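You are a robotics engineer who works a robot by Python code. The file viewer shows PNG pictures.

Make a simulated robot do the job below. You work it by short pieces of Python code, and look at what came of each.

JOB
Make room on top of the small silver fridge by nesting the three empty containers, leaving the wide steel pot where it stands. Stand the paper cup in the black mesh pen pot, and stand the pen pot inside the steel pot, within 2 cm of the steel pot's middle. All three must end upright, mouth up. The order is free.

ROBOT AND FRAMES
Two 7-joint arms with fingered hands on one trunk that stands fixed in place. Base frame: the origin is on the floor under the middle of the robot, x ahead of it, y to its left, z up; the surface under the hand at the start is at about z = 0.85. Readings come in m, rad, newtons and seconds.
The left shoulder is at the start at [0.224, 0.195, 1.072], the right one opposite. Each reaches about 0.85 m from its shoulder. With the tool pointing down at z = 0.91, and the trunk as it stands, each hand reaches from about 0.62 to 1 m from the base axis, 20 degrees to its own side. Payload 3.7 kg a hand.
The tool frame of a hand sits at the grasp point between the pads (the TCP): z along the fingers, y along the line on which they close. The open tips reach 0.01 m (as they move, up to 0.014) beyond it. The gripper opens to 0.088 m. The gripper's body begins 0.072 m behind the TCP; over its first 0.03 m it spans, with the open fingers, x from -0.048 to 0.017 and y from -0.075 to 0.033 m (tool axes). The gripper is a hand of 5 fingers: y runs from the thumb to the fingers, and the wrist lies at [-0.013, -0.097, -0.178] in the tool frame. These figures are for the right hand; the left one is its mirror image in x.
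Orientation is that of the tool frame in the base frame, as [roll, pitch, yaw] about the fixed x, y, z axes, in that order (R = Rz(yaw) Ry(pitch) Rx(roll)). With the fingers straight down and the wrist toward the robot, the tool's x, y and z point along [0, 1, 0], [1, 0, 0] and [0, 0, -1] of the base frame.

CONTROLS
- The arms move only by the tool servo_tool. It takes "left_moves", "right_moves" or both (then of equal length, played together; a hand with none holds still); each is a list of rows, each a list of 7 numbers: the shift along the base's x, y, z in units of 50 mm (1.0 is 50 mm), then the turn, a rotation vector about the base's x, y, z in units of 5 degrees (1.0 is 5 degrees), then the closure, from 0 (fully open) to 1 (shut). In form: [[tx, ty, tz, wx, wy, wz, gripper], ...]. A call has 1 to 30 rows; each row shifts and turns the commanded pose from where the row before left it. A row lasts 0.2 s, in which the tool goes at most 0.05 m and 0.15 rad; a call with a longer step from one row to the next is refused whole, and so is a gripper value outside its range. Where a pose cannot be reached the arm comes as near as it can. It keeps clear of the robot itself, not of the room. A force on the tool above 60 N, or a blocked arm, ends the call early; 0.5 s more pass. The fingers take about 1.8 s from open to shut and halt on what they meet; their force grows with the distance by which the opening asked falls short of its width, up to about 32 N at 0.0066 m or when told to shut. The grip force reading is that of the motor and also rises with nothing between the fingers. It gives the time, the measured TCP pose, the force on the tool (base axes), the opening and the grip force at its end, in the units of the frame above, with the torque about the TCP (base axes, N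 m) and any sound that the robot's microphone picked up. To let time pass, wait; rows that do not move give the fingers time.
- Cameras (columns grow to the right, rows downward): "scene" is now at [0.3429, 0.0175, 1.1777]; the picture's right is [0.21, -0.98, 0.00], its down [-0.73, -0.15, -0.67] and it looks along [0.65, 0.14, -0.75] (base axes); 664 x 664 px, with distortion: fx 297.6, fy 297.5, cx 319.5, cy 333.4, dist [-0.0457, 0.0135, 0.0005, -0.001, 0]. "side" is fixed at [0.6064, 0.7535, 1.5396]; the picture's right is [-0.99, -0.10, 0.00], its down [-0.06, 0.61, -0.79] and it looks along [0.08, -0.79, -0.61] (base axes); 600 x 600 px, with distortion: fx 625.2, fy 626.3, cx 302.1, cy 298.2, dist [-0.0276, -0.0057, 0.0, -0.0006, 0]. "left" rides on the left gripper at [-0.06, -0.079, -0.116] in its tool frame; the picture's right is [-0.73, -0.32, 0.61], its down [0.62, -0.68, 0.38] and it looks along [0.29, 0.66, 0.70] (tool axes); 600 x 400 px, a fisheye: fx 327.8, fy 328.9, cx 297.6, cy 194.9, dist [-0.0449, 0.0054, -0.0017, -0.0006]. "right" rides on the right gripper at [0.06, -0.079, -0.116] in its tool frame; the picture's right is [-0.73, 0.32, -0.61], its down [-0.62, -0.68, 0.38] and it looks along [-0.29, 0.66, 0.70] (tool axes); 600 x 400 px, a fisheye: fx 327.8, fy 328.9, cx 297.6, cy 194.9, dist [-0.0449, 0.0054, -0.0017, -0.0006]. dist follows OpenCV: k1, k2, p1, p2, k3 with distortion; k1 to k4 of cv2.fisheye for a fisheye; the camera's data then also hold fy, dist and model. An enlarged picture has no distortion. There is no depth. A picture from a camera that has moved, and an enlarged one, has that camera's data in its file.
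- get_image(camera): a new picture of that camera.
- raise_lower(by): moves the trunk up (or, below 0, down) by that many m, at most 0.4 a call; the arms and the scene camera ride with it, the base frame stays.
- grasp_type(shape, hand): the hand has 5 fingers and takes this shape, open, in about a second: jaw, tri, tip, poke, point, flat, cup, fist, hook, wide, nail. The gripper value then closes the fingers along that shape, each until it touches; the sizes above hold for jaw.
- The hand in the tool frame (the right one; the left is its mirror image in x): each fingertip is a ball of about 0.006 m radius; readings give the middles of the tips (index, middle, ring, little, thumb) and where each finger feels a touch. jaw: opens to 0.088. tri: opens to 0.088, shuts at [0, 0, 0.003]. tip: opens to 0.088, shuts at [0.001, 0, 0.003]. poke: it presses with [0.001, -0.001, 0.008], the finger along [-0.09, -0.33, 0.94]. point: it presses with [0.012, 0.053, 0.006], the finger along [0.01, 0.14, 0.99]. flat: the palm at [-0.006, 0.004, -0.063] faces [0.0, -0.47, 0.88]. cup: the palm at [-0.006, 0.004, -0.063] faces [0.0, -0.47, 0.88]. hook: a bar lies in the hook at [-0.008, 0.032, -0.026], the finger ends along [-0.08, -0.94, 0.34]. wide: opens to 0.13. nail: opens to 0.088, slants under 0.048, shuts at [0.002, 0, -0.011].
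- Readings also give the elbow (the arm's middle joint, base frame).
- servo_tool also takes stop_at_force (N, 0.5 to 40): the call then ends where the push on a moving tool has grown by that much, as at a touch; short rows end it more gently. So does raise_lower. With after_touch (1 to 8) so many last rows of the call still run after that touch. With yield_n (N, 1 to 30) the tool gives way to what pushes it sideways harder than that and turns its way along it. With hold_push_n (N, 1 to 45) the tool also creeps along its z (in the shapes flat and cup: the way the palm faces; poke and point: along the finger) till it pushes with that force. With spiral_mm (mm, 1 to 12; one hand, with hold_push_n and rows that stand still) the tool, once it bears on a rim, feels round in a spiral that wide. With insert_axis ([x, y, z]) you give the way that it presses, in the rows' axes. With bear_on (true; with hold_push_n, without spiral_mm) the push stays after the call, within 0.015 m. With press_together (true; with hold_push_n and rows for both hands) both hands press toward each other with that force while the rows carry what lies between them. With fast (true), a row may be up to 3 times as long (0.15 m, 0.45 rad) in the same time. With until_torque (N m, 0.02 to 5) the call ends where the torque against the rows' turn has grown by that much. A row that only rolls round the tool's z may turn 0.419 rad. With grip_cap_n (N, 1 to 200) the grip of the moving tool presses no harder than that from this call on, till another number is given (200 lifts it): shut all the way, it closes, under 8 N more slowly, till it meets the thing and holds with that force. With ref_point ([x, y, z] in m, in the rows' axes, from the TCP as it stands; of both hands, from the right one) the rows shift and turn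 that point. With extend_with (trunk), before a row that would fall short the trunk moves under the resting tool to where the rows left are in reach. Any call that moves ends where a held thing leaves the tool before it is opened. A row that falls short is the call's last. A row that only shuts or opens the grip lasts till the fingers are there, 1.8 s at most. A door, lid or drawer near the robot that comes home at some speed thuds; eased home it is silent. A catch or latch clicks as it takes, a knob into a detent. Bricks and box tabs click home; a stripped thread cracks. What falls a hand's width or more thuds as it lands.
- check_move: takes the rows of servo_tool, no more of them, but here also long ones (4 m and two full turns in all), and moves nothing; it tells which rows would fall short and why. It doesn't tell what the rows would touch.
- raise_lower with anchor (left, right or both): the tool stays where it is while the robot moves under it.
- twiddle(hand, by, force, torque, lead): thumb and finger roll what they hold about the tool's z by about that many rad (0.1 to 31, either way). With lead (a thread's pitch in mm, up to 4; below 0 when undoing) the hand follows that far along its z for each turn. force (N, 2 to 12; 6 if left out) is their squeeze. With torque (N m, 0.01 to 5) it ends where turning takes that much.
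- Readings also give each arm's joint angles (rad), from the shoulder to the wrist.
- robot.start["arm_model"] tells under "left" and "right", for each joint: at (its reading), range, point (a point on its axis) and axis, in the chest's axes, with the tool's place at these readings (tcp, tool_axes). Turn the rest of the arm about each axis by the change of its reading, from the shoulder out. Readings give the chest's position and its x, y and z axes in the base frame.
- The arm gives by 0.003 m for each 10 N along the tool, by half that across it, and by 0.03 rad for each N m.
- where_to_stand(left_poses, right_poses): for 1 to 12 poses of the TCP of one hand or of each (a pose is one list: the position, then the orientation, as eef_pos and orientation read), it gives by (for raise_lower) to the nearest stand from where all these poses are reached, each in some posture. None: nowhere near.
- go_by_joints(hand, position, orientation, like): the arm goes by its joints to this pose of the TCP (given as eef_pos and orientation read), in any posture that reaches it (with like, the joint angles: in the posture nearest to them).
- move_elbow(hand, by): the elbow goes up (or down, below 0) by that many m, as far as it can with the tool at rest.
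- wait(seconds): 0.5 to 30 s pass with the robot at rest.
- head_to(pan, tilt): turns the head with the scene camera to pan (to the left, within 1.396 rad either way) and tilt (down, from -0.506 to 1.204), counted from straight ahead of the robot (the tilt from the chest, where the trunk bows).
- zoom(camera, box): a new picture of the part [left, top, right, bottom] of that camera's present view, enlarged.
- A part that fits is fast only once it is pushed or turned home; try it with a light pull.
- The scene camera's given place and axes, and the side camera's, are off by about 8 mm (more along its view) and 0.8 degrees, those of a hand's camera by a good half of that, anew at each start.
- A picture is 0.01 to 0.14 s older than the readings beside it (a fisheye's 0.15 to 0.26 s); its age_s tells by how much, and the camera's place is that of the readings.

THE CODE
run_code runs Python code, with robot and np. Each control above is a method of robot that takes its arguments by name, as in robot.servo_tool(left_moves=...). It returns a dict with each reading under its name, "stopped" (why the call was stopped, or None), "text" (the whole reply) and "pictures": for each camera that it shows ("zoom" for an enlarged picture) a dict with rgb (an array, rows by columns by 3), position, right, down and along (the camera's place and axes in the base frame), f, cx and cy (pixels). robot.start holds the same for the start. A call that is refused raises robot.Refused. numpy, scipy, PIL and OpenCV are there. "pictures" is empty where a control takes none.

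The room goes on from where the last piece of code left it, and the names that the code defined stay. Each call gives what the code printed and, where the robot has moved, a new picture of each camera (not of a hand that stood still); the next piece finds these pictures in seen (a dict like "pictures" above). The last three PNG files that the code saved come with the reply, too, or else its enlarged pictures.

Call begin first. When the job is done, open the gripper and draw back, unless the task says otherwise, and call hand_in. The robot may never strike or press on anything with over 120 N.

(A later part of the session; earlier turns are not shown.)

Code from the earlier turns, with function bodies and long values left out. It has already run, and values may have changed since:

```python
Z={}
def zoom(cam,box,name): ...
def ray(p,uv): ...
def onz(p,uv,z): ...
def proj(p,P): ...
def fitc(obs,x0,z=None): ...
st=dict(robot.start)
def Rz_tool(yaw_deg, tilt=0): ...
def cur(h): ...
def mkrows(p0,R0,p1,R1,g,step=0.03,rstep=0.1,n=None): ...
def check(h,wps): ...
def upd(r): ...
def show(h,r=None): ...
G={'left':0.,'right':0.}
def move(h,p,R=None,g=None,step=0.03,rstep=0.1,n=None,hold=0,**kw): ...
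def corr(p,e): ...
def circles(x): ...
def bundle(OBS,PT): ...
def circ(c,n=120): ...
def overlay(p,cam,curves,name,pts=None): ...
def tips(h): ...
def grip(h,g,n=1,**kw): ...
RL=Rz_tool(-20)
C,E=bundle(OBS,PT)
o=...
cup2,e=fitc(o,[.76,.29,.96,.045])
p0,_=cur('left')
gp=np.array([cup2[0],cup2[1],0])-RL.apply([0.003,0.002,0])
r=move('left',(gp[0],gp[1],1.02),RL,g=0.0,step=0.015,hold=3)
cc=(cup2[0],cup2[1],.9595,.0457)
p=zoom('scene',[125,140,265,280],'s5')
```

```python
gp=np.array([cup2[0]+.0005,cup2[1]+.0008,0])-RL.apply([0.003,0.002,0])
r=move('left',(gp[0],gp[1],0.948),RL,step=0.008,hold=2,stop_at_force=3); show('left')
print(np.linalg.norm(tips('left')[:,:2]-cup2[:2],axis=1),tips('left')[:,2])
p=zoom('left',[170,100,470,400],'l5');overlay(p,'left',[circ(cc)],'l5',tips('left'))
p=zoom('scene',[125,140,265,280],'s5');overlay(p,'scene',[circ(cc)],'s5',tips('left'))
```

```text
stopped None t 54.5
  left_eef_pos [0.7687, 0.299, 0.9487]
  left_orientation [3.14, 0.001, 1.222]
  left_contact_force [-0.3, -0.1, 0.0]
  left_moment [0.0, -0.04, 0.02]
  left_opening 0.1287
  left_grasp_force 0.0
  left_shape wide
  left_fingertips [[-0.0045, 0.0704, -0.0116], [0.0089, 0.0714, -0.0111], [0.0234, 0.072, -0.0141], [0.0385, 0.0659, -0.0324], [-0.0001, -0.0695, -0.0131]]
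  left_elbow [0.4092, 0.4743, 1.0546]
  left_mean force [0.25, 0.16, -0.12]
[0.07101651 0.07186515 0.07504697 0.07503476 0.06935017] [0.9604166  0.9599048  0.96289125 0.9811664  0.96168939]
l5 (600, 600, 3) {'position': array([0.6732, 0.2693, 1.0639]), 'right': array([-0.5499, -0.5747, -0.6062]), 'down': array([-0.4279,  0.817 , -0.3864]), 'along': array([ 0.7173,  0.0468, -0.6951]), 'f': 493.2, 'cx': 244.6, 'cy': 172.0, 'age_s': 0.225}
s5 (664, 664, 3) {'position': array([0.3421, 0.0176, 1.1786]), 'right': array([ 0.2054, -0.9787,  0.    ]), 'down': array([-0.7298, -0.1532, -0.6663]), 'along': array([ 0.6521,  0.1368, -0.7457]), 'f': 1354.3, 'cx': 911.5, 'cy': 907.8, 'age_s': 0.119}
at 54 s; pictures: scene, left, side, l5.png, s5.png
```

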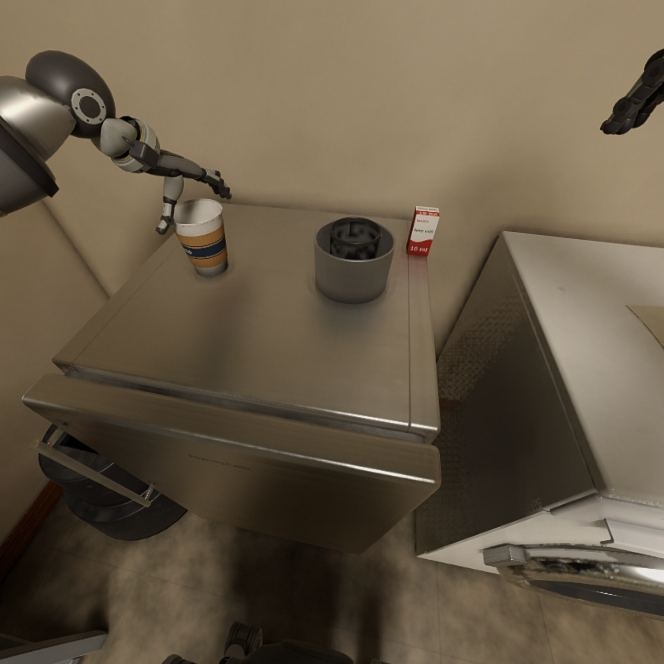

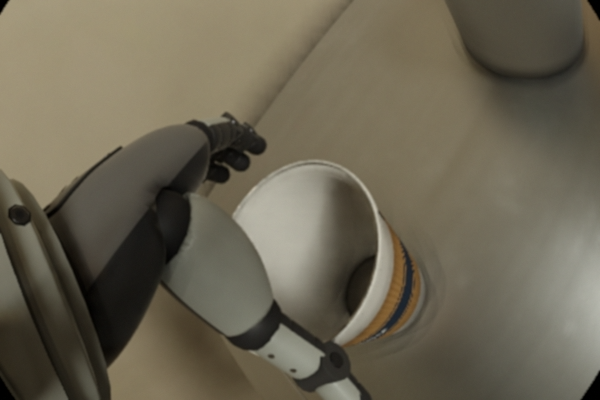

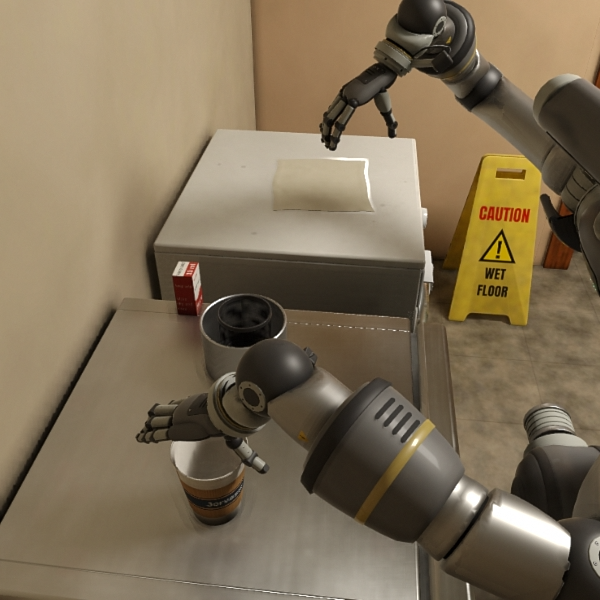

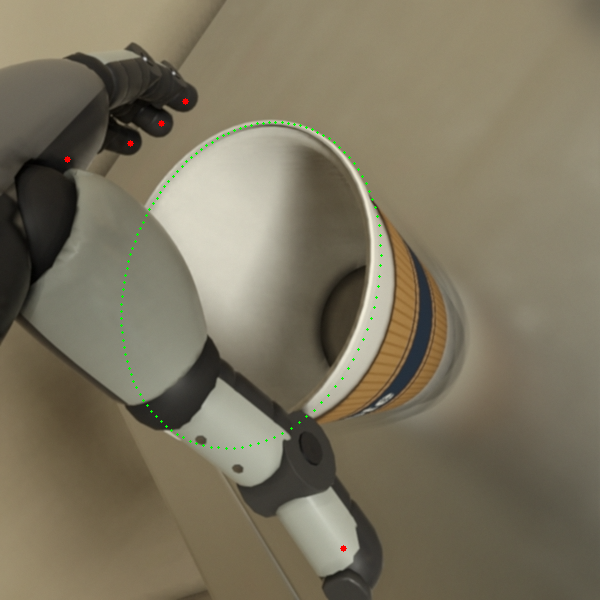

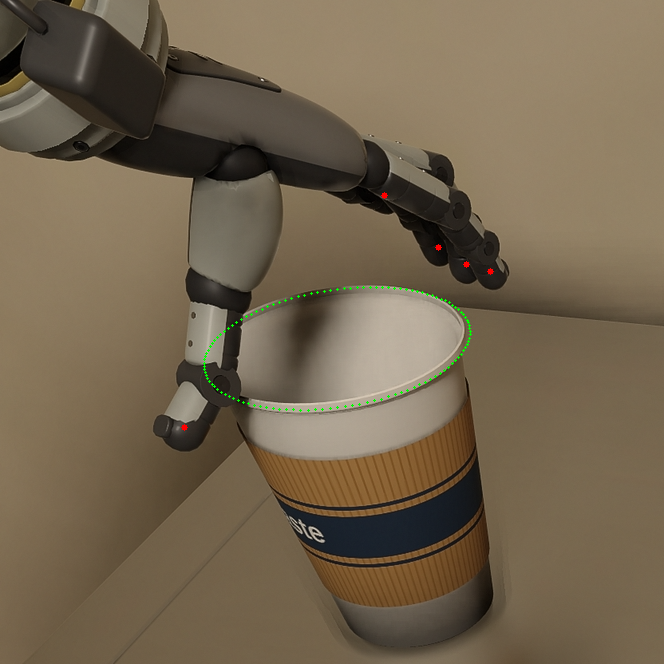

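```python
p0,_=cur('left')
r=move('left',p0+[0.001,0.0025,-0.001],RL,g=0.18,n=2,hold=3,grip_cap_n=4); show('left')
r=grip('left',0.5,8,grip_cap_n=4); show('left')
p=zoom('left',[170,100,470,400],'l5');overlay(p,'left',[circ(cc)],'l5',tips('left'))
p=zoom('scene',[125,140,265,280],'s5');overlay(p,'scene',[circ(cc)],'s5',tips('left'))
```

```text
stopped None t 55.9
  left_eef_pos [0.7682, 0.3021, 0.9486]
  left_orientation [-3.138, -0.006, 1.223]
  left_contact_force [-0.3, -0.4, 0.6]
  left_moment [-0.01, -0.01, -0.03]
  left_opening 0.1084
  left_grasp_force 0.0
  left_shape wide
  left_fingertips [[-0.0055, 0.0584, -0.003], [0.0093, 0.0597, -0.0033], [0.0232, 0.0603, -0.0061], [0.0363, 0.0576, -0.0226], [-0.0003, -0.0595, -0.004]]
  left_elbow [0.4092, 0.4743, 1.0546]
  left_mean force [-0.08, 0.11, -0.06]
stopped None t 58.4
  left_eef_pos [0.7686, 0.3018, 0.9499]
  left_orientation [-3.136, -0.006, 1.223]
  left_contact_force [0.2, -0.6, 1.9]
  left_moment [-0.03, 0.03, 0.03]
  left_opening 0.0817
  left_grasp_force 3.9
  left_shape wide
  left_fingertips [[-0.0056, 0.0486, 0.0016], [0.009, 0.0421, 0.0029], [0.023, 0.0396, 0.0002], [0.0359, 0.0411, -0.0121], [-0.0009, -0.051, 0.0012]]
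  left_elbow [0.4117, 0.473, 1.054]
  left_mean force [0.0, 0.19, 0.76]
  left_touch [[-0.0061, 0.0394, -0.0142], [0.0078, 0.0383, 0.0029], None, None, [-0.0008, -0.0426, -0.012]]
l5 (600, 600, 3) {'position': array([0.6741, 0.2718, 1.065 ]), 'right': array([-0.5511, -0.5688, -0.6105]), 'down': array([-0.4287,  0.8207, -0.3775]), 'along': array([ 0.7159,  0.0536, -0.6962]), 'f': 493.2, 'cx': 244.6, 'cy': 172.0, 'age_s': 0.199}
s5 (664, 664, 3) {'position': array([0.3419, 0.0175, 1.1787]), 'right': array([ 2.054e-01, -9.787e-01, -1.000e-04]), 'down': array([-0.7297, -0.1531, -0.6664]), 'along': array([ 0.6522,  0.1369, -0.7456]), 'f': 1354.3, 'cx': 911.5, 'cy': 907.8, 'age_s': 0.127}
at 58 s; pictures: scene, left, side, l5.png, s5.png
```

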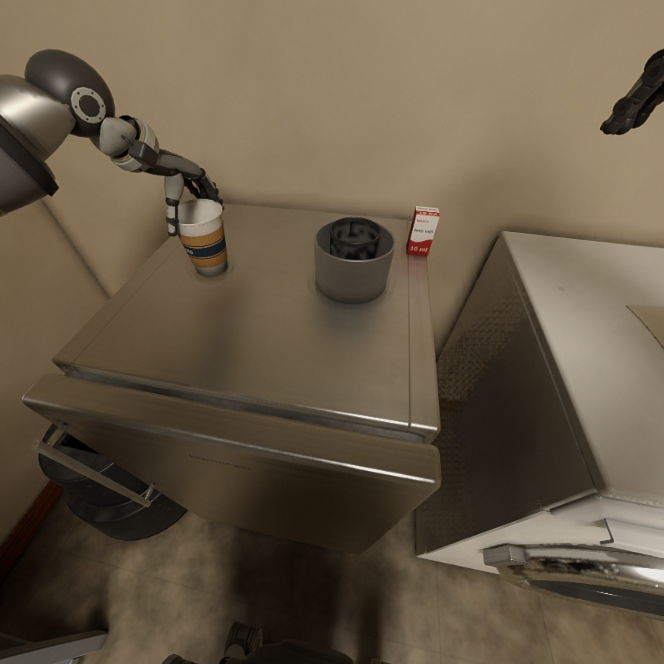

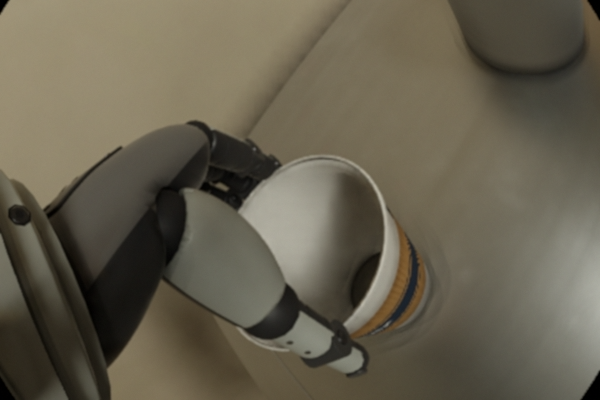

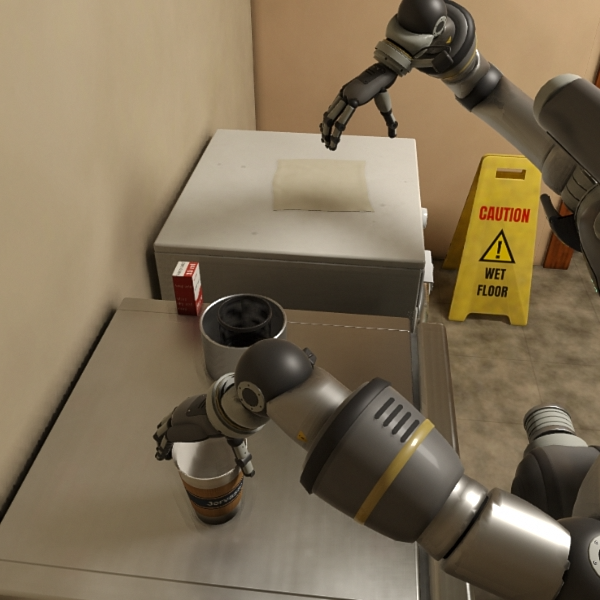

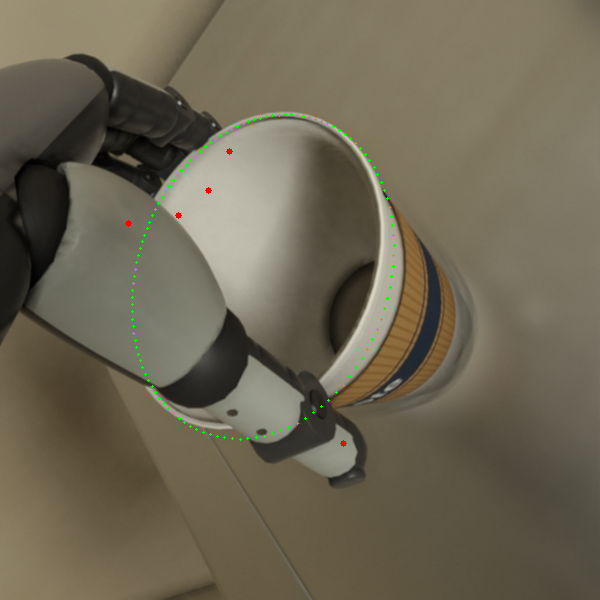

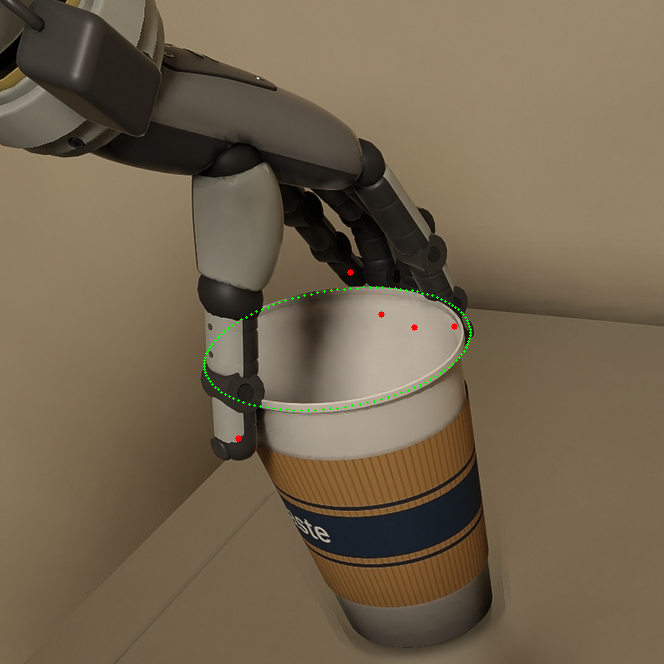

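```python
p0,_=cur('left'); pg=p0.copy()
r=move('left',p0+[0,0,0.022],RL,step=0.005,hold=3); show('left')
dz=cur('left')[0]-pg
cc2=(cc[0]+dz[0],cc[1]+dz[1],cc[2]+dz[2],cc[3]); cb2=(cc2[0],cc2[1],.849+dz[2],.0308)
p=zoom('left',[170,100,470,400],'l5');overlay(p,'left',[circ(cc2),circ(cb2)],'l5',tips('left'))
p=zoom('scene',[125,140,265,280],'s5');overlay(p,'scene',[circ(cc2),circ(cb2)],'s5',tips('left'))
```

```text
stopped None t 60.2
  left_eef_pos [0.7685, 0.3026, 0.97]
  left_orientation [-3.141, 0.002, 1.223]
  left_contact_force [-0.4, 0.5, -0.2]
  left_moment [0.01, -0.01, 0.0]
  left_opening 0.0754
  left_grasp_force 3.9
  left_shape wide
  left_fingertips [[-0.0048, 0.047, 0.0032], [0.0093, 0.0414, 0.0034], [0.0232, 0.0387, -0.0008], [0.0362, 0.0405, -0.0122], [0.0005, -0.0486, 0.001]]
  left_elbow [0.4113, 0.4719, 1.0623]
  left_mean force [-0.29, 0.09, -0.35]
  left_touch [[-0.0059, 0.0388, -0.0127], [0.0077, 0.037, 0.003], None, None, [-0.0009, -0.0406, -0.0129]]
l5 (600, 600, 3) {'position': array([0.6749, 0.2729, 1.0856]), 'right': array([-0.5516, -0.5739, -0.6053]), 'down': array([-0.429 ,  0.8176, -0.3841]), 'along': array([ 0.7152,  0.0478, -0.6972]), 'f': 493.2, 'cx': 244.6, 'cy': 172.0, 'age_s': 0.197}
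s5 (664, 664, 3) {'position': array([0.3435, 0.0176, 1.1771]), 'right': array([ 0.2054, -0.9787,  0.    ]), 'down': array([-0.7299, -0.1531, -0.6662]), 'along': array([ 0.652 ,  0.1368, -0.7458]), 'f': 1354.3, 'cx': 911.5, 'cy': 907.8, 'age_s': 0.125}
at 60 s; pictures: scene, left, side, l5.png, s5.png
```

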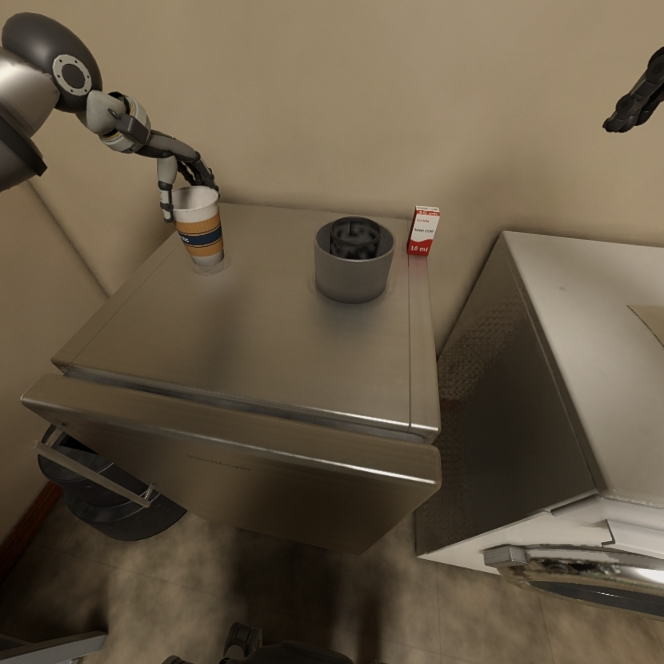

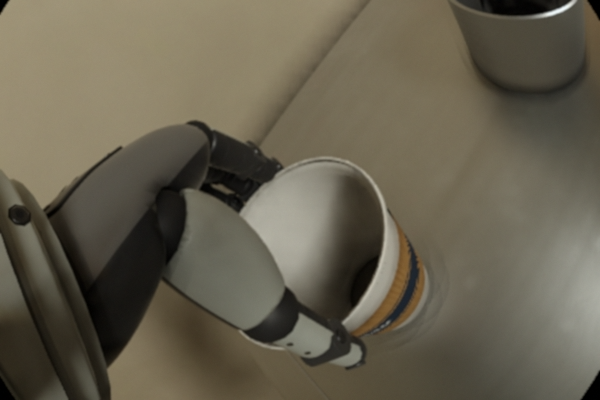

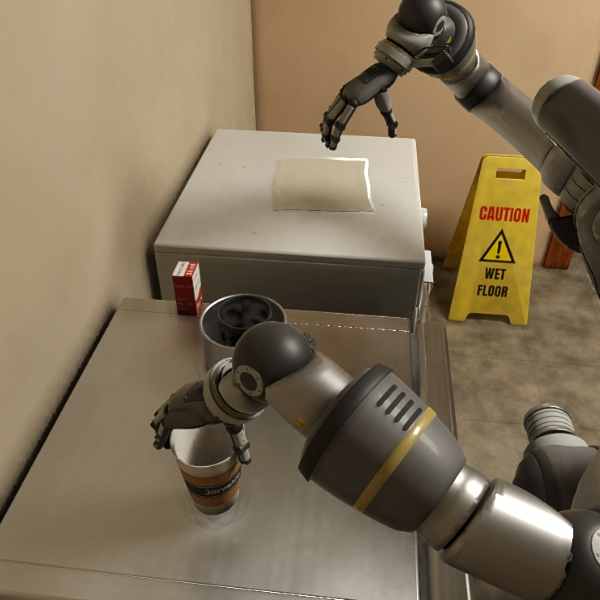

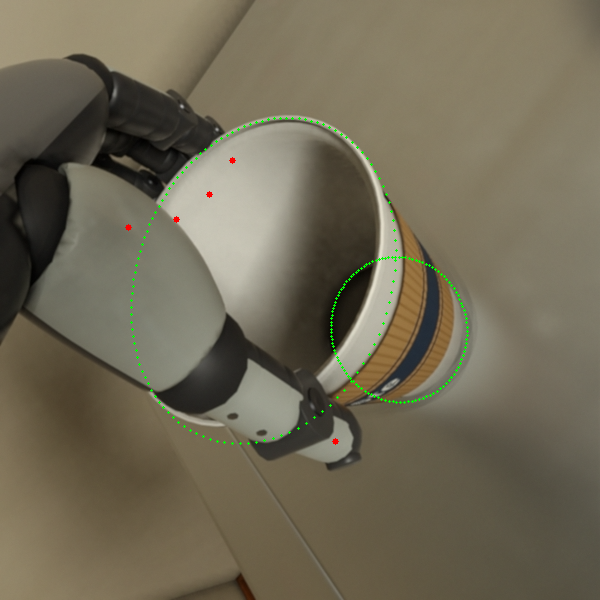

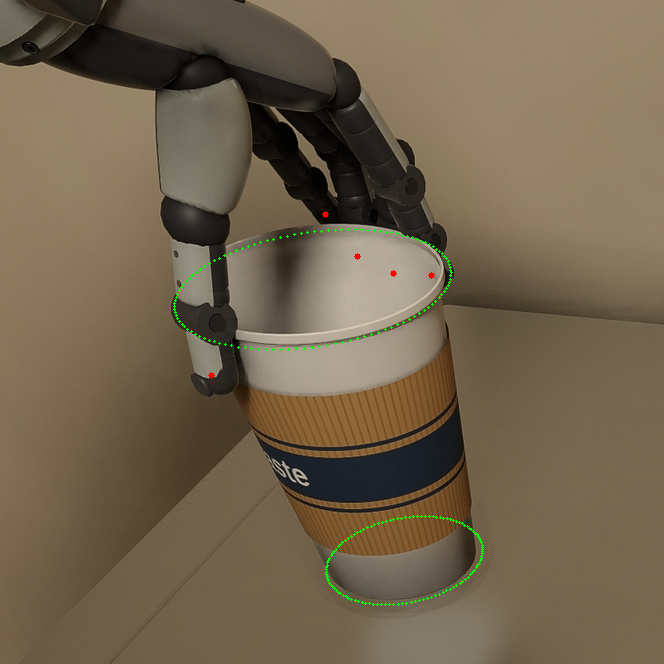

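```python
o=[(corr(Z['d6'],E['side']),[(166,255),(178,226),(215,202),(265,194),(315,203),(348,226),(359,255)]),
   (corr(Z['s6'],E['scene']),[(186,240),(200,208),(245,186),(300,179),(360,187),(410,211),(432,250)]),
   (corr(Z['r6'],E['right']),[(262,250),(290,203),(350,177),(405,193),(437,235),(441,280),(415,338),(345,374),(290,356),(260,305)])]
pen2,_=fitc(o,[.777,.037,.948,.042]); print(pen2,_)
p0,_=cur('left')
r=move('left',(p0[0],p0[1],1.085),RL,step=0.012); 
tp=np.array([pen2[0]-0.0015,pen2[1]-0.001])
r=move('left',(tp[0],tp[1],1.085),RL,step=0.014,hold=2)
r=move('left',(tp[0],tp[1],1.068),RL,step=0.006,hold=2); show('left')
def cupnow():
    d=cur('left')[0]-pg
    return [circ((cc[0]+d[0],cc[1]+d[1],cc[2]+d[2],cc[3])),circ((cc[0]+d[0],cc[1]+d[1],.849+d[2],.0308))]
p=zoom('right',[120,0,300,180],'r5');overlay(p,'right',cupnow()+[circ(pen2)],'r5')
p=zoom('scene',[270,110,440,280],'s5');overlay(p,'scene',cupnow()+[circ(pen2)],'s5')
p=zoom('side',[160,200,340,380],'d5');overlay(p,'side',cupnow()+[circ(pen2)],'d5')
```

```text
[0.7775 0.0373 0.9492 0.041 ] 0.0011
stopped None t 68.3
  left_eef_pos [0.7741, 0.0345, 1.0684]
  left_orientation [-3.141, 0.002, 1.223]
  left_contact_force [0.5, 0.2, -0.6]
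  left_moment [0.0, 0.02, -0.01]
  left_opening 0.0753
  left_grasp_force 4.5
  left_shape wide
  left_fingertips [[-0.0048, 0.047, 0.0032], [0.0093, 0.0414, 0.0034], [0.0232, 0.0387, -0.0008], [0.0362, 0.0405, -0.0122], [-0.0005, -0.049, 0.002]]
  left_elbow [0.5297, 0.3194, 1.1268]
  left_mean force [0.05, -0.13, -0.76]
  left_touch [[-0.0071, 0.0392, -0.0129], [0.0078, 0.037, 0.0034], None, None, [-0.001, -0.0411, -0.0121]]
r5 (600, 600, 3) {'position': array([ 0.5216, -0.1885,  1.2448]), 'right': array([ 0.6437, -0.4666,  0.6066]), 'down': array([-0.2766, -0.8809, -0.3841]), 'along': array([ 0.7135,  0.0794, -0.6961]), 'f': 793.2, 'cx': 587.2, 'cy': 635.6, 'age_s': 0.222}
s5 (664, 664, 3) {'position': array([0.3436, 0.0176, 1.1767]), 'right': array([ 0.2054, -0.9787,  0.    ]), 'down': array([-0.7297, -0.1531, -0.6664]), 'along': array([ 0.6522,  0.1368, -0.7456]), 'f': 1119.0, 'cx': 193.2, 'cy': 865.4, 'age_s': 0.12}
d5 (600, 600, 3) {'position': array([0.6064, 0.7535, 1.5396]), 'right': array([-0.9946, -0.1039,  0.    ]), 'down': array([-0.0634,  0.6065, -0.7926]), 'along': array([ 0.0824, -0.7883, -0.6098]), 'f': 2081.2, 'cx': 473.7, 'cy': 327.3, 'age_s': 0.13}
at 68 s; pictures: scene, left, side, r5.png, s5.png, d5.png
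```

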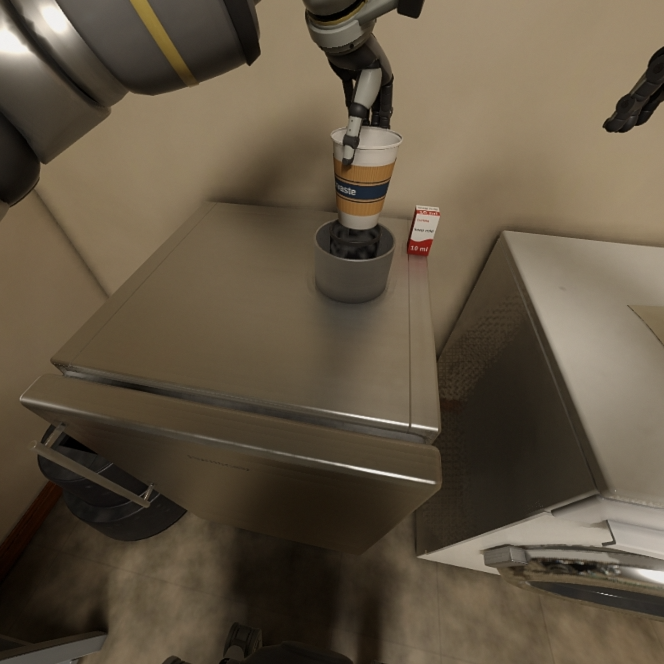

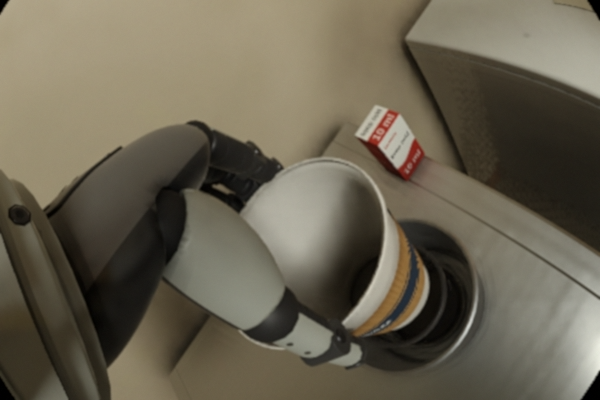

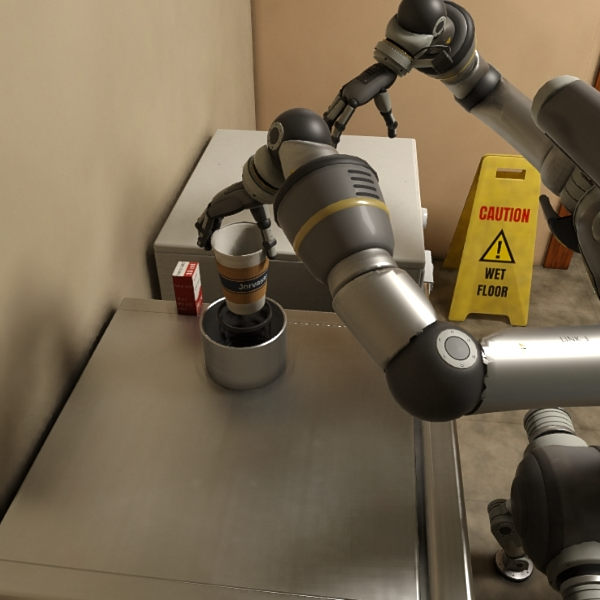

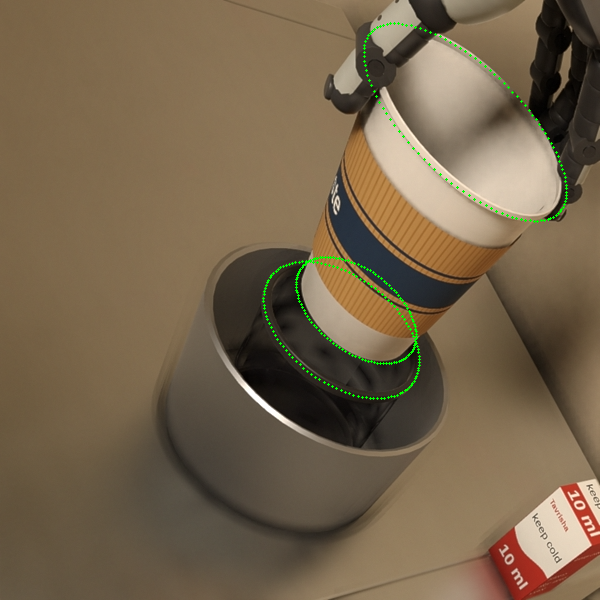

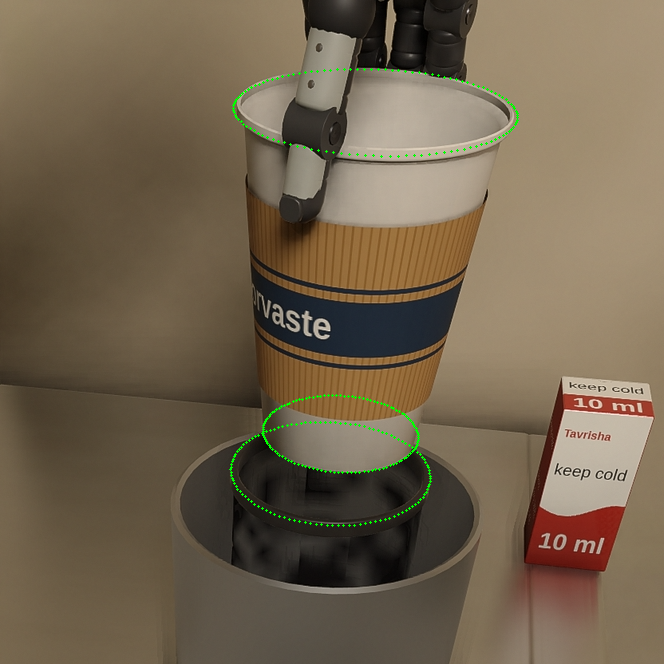

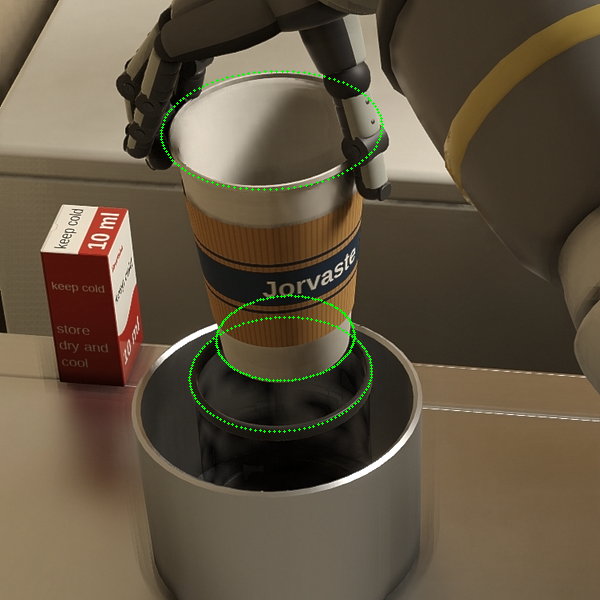

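```python
p0,_=cur('left'); tp=p0[:2]+[0.002,0.0025]
r=move('left',(tp[0],tp[1],1.06),RL,n=2,hold=1); print(st['left_eef_pos'])
r=move('left',(tp[0],tp[1],1.015),RL,step=0.004,stop_at_force=1.5,hold=2); show('left')
if not r['stopped']:
    r=move('left',(tp[0],tp[1],0.975),RL,step=0.002,stop_at_force=1.5); show('left')
p=zoom('right',[120,0,300,180],'r5');overlay(p,'right',cupnow()[:1]+[circ(pen2)],'r5')
p=zoom('scene',[280,150,430,300],'s5');overlay(p,'scene',cupnow()[:1]+[circ(pen2)],'s5')
p=zoom('side',[160,220,340,400],'d5');overlay(p,'side',cupnow()[:1]+[circ(pen2)],'d5')
```

```text
[0.7769, 0.0378, 1.0589]
stopped None t 71.7
  left_eef_pos [0.7759, 0.0376, 1.0162]
  left_orientation [3.139, -0.01, 1.225]
  left_contact_force [-0.3, -0.1, -0.3]
  left_moment [0.0, 0.02, -0.01]
  left_opening 0.0753
  left_grasp_force 4.9
  left_shape wide
  left_fingertips [[-0.0048, 0.047, 0.0032], [0.0093, 0.0414, 0.0034], [0.0232, 0.0387, -0.0008], [0.0362, 0.0405, -0.0122], [-0.0005, -0.049, 0.002]]
  left_elbow [0.5317, 0.3291, 1.1001]
  left_mean force [-0.03, -0.12, -0.38]
  left_touch [[-0.006, 0.0393, -0.0127], [0.0086, 0.0375, 0.0032], None, None, [-0.0013, -0.0414, -0.0115]]
STOPPED stopped in row 8 (left hand): the force on the tool changed by as much as was asked; the commanded pose now lies on the row's line, as far along as the tool got
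stopped stopped in row 8 (left hand): the force on the tool changed by as much as was asked; the commanded pose now lies on the row's line, as far along as the tool got t 73.9
  left_eef_pos [0.7759, 0.038, 1.002]
  left_orientation [3.141, -0.01, 1.223]
  left_contact_force [-0.1, 0.7, 0.1]
  left_moment [-0.02, -0.04, -0.03]
  left_opening 0.0753
  left_grasp_force 4.1
  left_shape wide
  left_fingertips [[-0.0048, 0.047, 0.0032], [0.0093, 0.0414, 0.0034], [0.0232, 0.0387, -0.0008], [0.0362, 0.0405, -0.0122], [0.0006, -0.0482, 0.0015]]
  left_elbow [0.5272, 0.3298, 1.0952]
  left_mean force [-0.03, -0.12, -0.38]
  left_touch [[-0.0057, 0.0388, -0.0129], [0.008, 0.0366, 0.0027], None, None, [-0.0006, -0.0414, -0.0116]]
r5 (600, 600, 3) {'position': array([ 0.5218, -0.1884,  1.2446]), 'right': array([ 0.644 , -0.4665,  0.6063]), 'down': array([-0.2768, -0.8809, -0.3839]), 'along': array([ 0.7132,  0.0794, -0.6964]), 'f': 793.2, 'cx': 587.2, 'cy': 635.6, 'age_s': 0.205}
s5 (664, 664, 3) {'position': array([0.3432, 0.0176, 1.1773]), 'right': array([ 0.2054, -0.9787,  0.    ]), 'down': array([-0.7298, -0.1532, -0.6663]), 'along': array([ 0.6521,  0.1368, -0.7457]), 'f': 1281.4, 'cx': 174.4, 'cy': 808.0, 'age_s': 0.136}
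d5 (600, 600, 3) {'position': array([0.6064, 0.7535, 1.5396]), 'right': array([-0.9946, -0.1039,  0.    ]), 'down': array([-0.0634,  0.6065, -0.7926]), 'along': array([ 0.0824, -0.7883, -0.6098]), 'f': 2080.4, 'cx': 473.5, 'cy': 260.6, 'age_s': 0.113}
at 74 s; pictures: scene, left, side, r5.png, s5.png, d5.png
```

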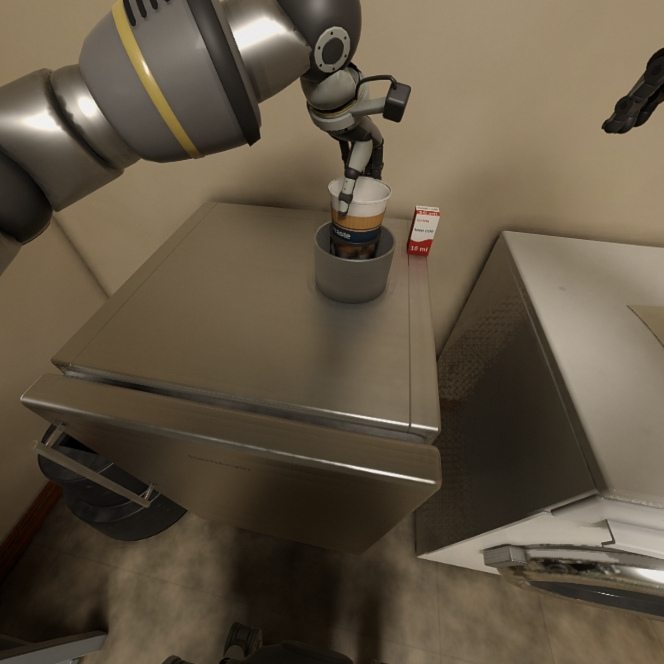

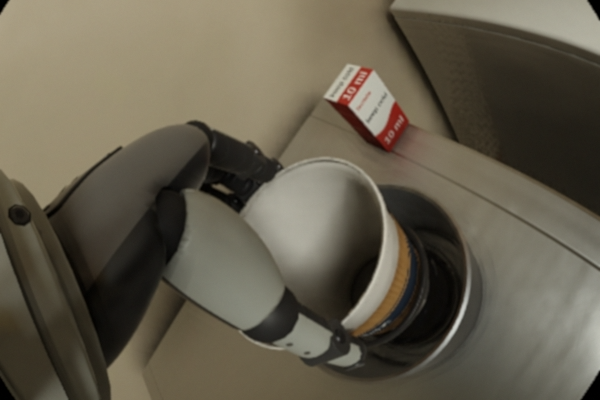

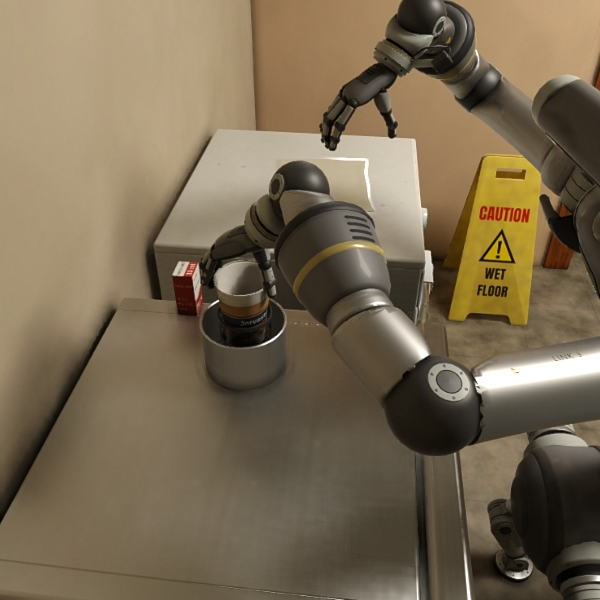

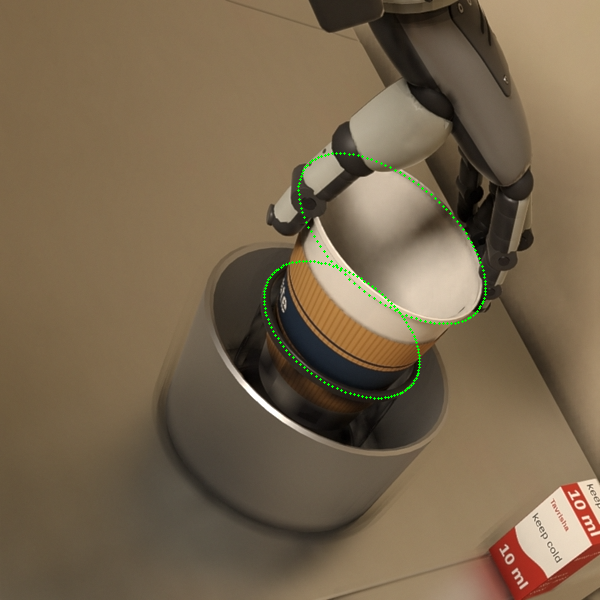

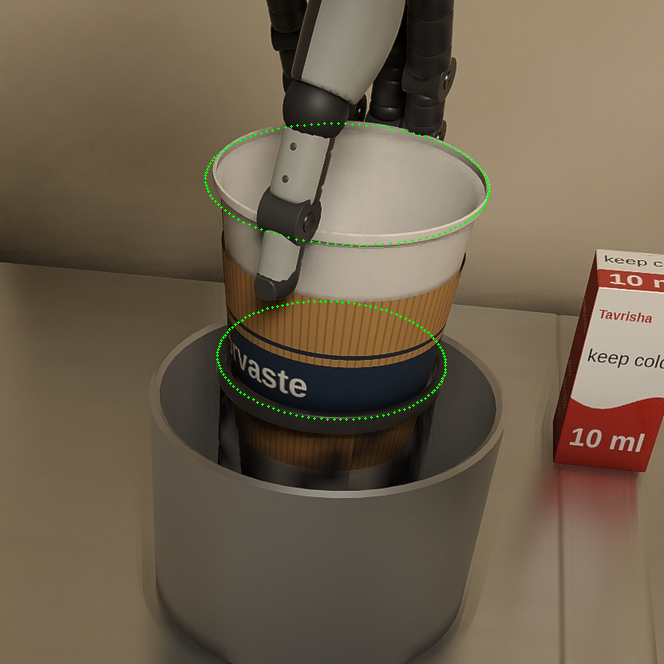

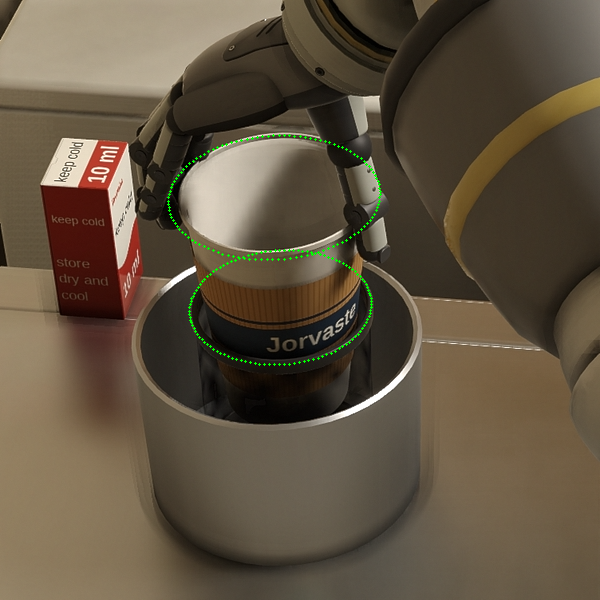

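```python
upd(robot.wait(seconds=1)); print(st['left_eef_pos'],st['left_mean force'])
for i in range(5):
    r=upd(robot.servo_tool(left_moves=[[0,0,-0.03,0,0,0,G['left']]]*2+[[0,0,0,0,0,0,G['left']]]*4,stop_at_force=2.5))
    print(st['left_eef_pos'],r.get('left_mean force'),st['left_contact_force'],st['left_opening'],r.get('left_touch'),r['stopped'])
    if r['stopped'] or r['left_mean force'][2]>0.8: break
p=zoom('right',[120,0,300,180],'r5')
p=zoom('scene',[280,150,430,300],'s5')
```

```text
[0.7759, 0.0379, 1.0021] [0.26, 0.33, -0.18]
[0.776, 0.0366, 1.0001] [0.13, 0.22, 2.44] [-0.3, 0.7, 1.1] 0.0846 [[-0.006, 0.0395, -0.0127], [0.0072, 0.0366, 0.0021], None, None, [-0.0004, -0.0419, -0.0109]] stopped in row 4 (left hand): the force on the tool changed by as much as was asked; the commanded pose now lies on the row's line, as far along as the tool got
r5 (600, 600, 3) {'position': array([ 0.5217, -0.1884,  1.2446]), 'right': array([ 0.6439, -0.4665,  0.6064]), 'down': array([-0.2767, -0.8809, -0.384 ]), 'along': array([ 0.7133,  0.0794, -0.6963]), 'f': 793.2, 'cx': 587.2, 'cy': 635.6, 'age_s': 0.213}
s5 (664, 664, 3) {'position': array([0.3431, 0.0176, 1.1773]), 'right': array([ 0.2054, -0.9787,  0.    ]), 'down': array([-0.7297, -0.1531, -0.6663]), 'along': array([ 0.6521,  0.1368, -0.7456]), 'f': 1281.4, 'cx': 174.4, 'cy': 808.0, 'age_s': 0.111}
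at 76 s; pictures: scene, left, side, r5.png, s5.png
```

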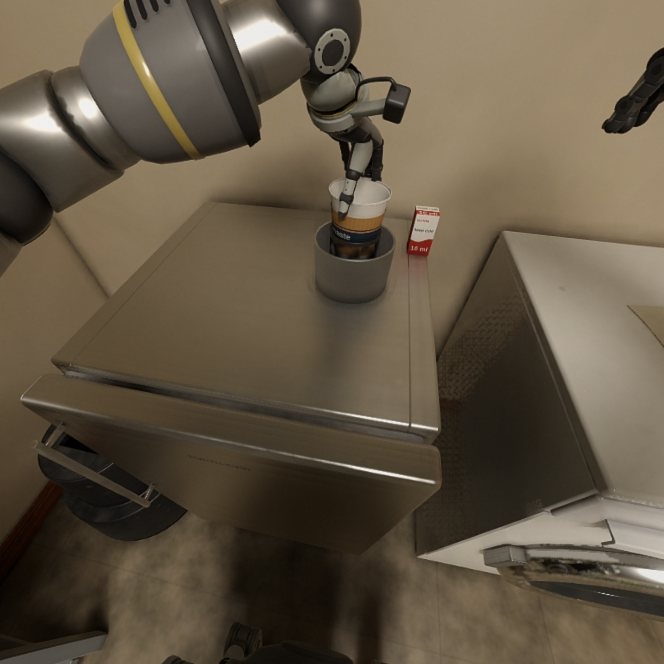

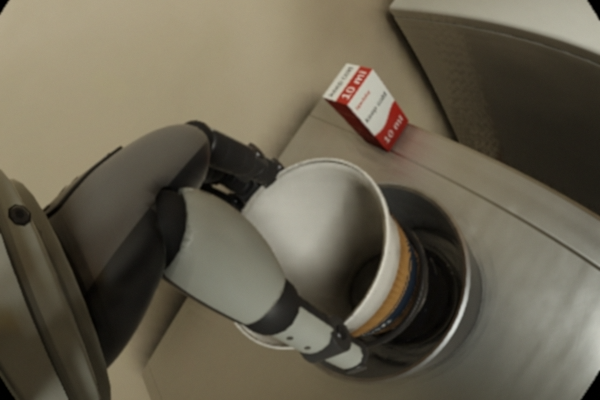

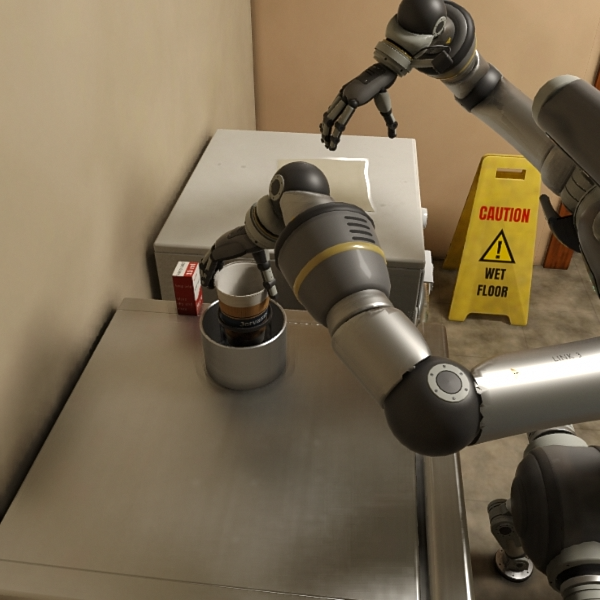

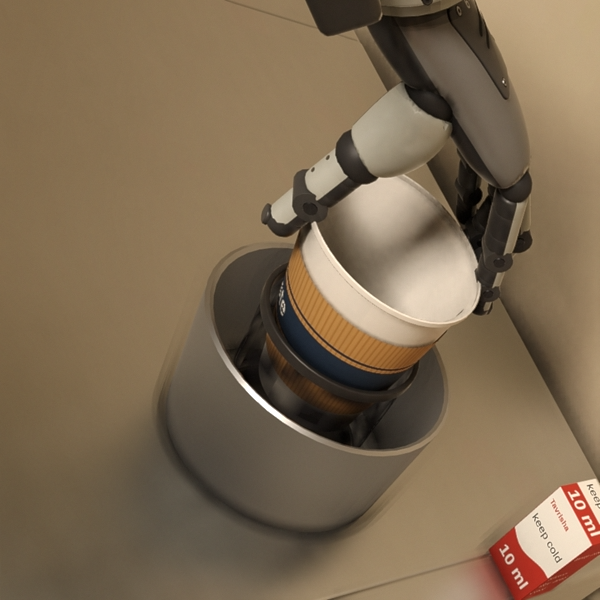

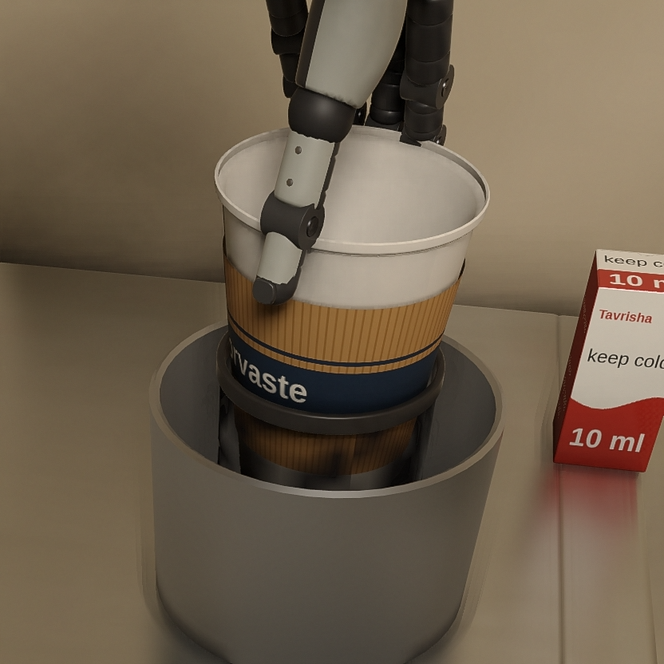

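```python
r=grip('left',0.2,5); r=grip('left',0.05,3); show('left')
print(r.get('left_touch'))
if st['left_opening']>0.11:
    p0,_=cur('left')
    r=move('left',p0+[0,0,0.03],RL,step=0.006,stop_at_force=3)
    if not r['stopped']:
        r=move('left',p0+[0,0,0.09],RL,step=0.015,hold=2)
p=zoom('right',[120,0,300,180],'r8')
p=zoom('scene',[280,160,430,310],'s8')
p=zoom('side',[160,230,340,410],'d8')
```

```text
stopped None t 79.9
  left_eef_pos [0.7761, 0.0366, 1.0]
  left_orientation [3.139, -0.01, 1.225]
  left_contact_force [0.3, -0.2, 0.5]
  left_moment [-0.03, -0.01, 0.04]
  left_opening 0.1225
  left_grasp_force 0.0
  left_shape wide
  left_fingertips [[-0.0056, 0.0667, -0.0086], [0.009, 0.0673, -0.0074], [0.023, 0.0678, -0.0116], [0.0373, 0.0614, -0.0268], [0.0002, -0.0685, -0.0096]]
  left_elbow [0.5272, 0.3298, 1.0952]
  left_mean force [0.25, 0.0, -0.02]
  left_touch [[-0.006, 0.0395, -0.0127], [0.0072, 0.0366, 0.0021], None, None, [-0.0004, -0.0419, -0.0109]]
None
r8 (600, 600, 3) {'position': array([ 0.5187, -0.1872,  1.2453]), 'right': array([ 0.6444, -0.4658,  0.6064]), 'down': array([-0.2771, -0.8814, -0.3826]), 'along': array([ 0.7128,  0.0785, -0.697 ]), 'f': 793.2, 'cx': 587.2, 'cy': 635.6, 'age_s': 0.212}
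s8 (664, 664, 3) {'position': array([0.3423, 0.0176, 1.1782]), 'right': array([ 0.2054, -0.9787,  0.    ]), 'down': array([-0.7297, -0.1531, -0.6664]), 'along': array([ 0.6523,  0.1368, -0.7456]), 'f': 1285.1, 'cx': 174.5, 'cy': 765.1, 'age_s': 0.109}
d8 (600, 600, 3) {'position': array([0.6064, 0.7535, 1.5396]), 'right': array([-0.9946, -0.1039,  0.    ]), 'down': array([-0.0634,  0.6065, -0.7926]), 'along': array([ 0.0824, -0.7883, -0.6098]), 'f': 2079.4, 'cx': 473.5, 'cy': 227.2, 'age_s': 0.12}
at 83 s; pictures: scene, left, side, r8.png, s8.png, d8.png
```

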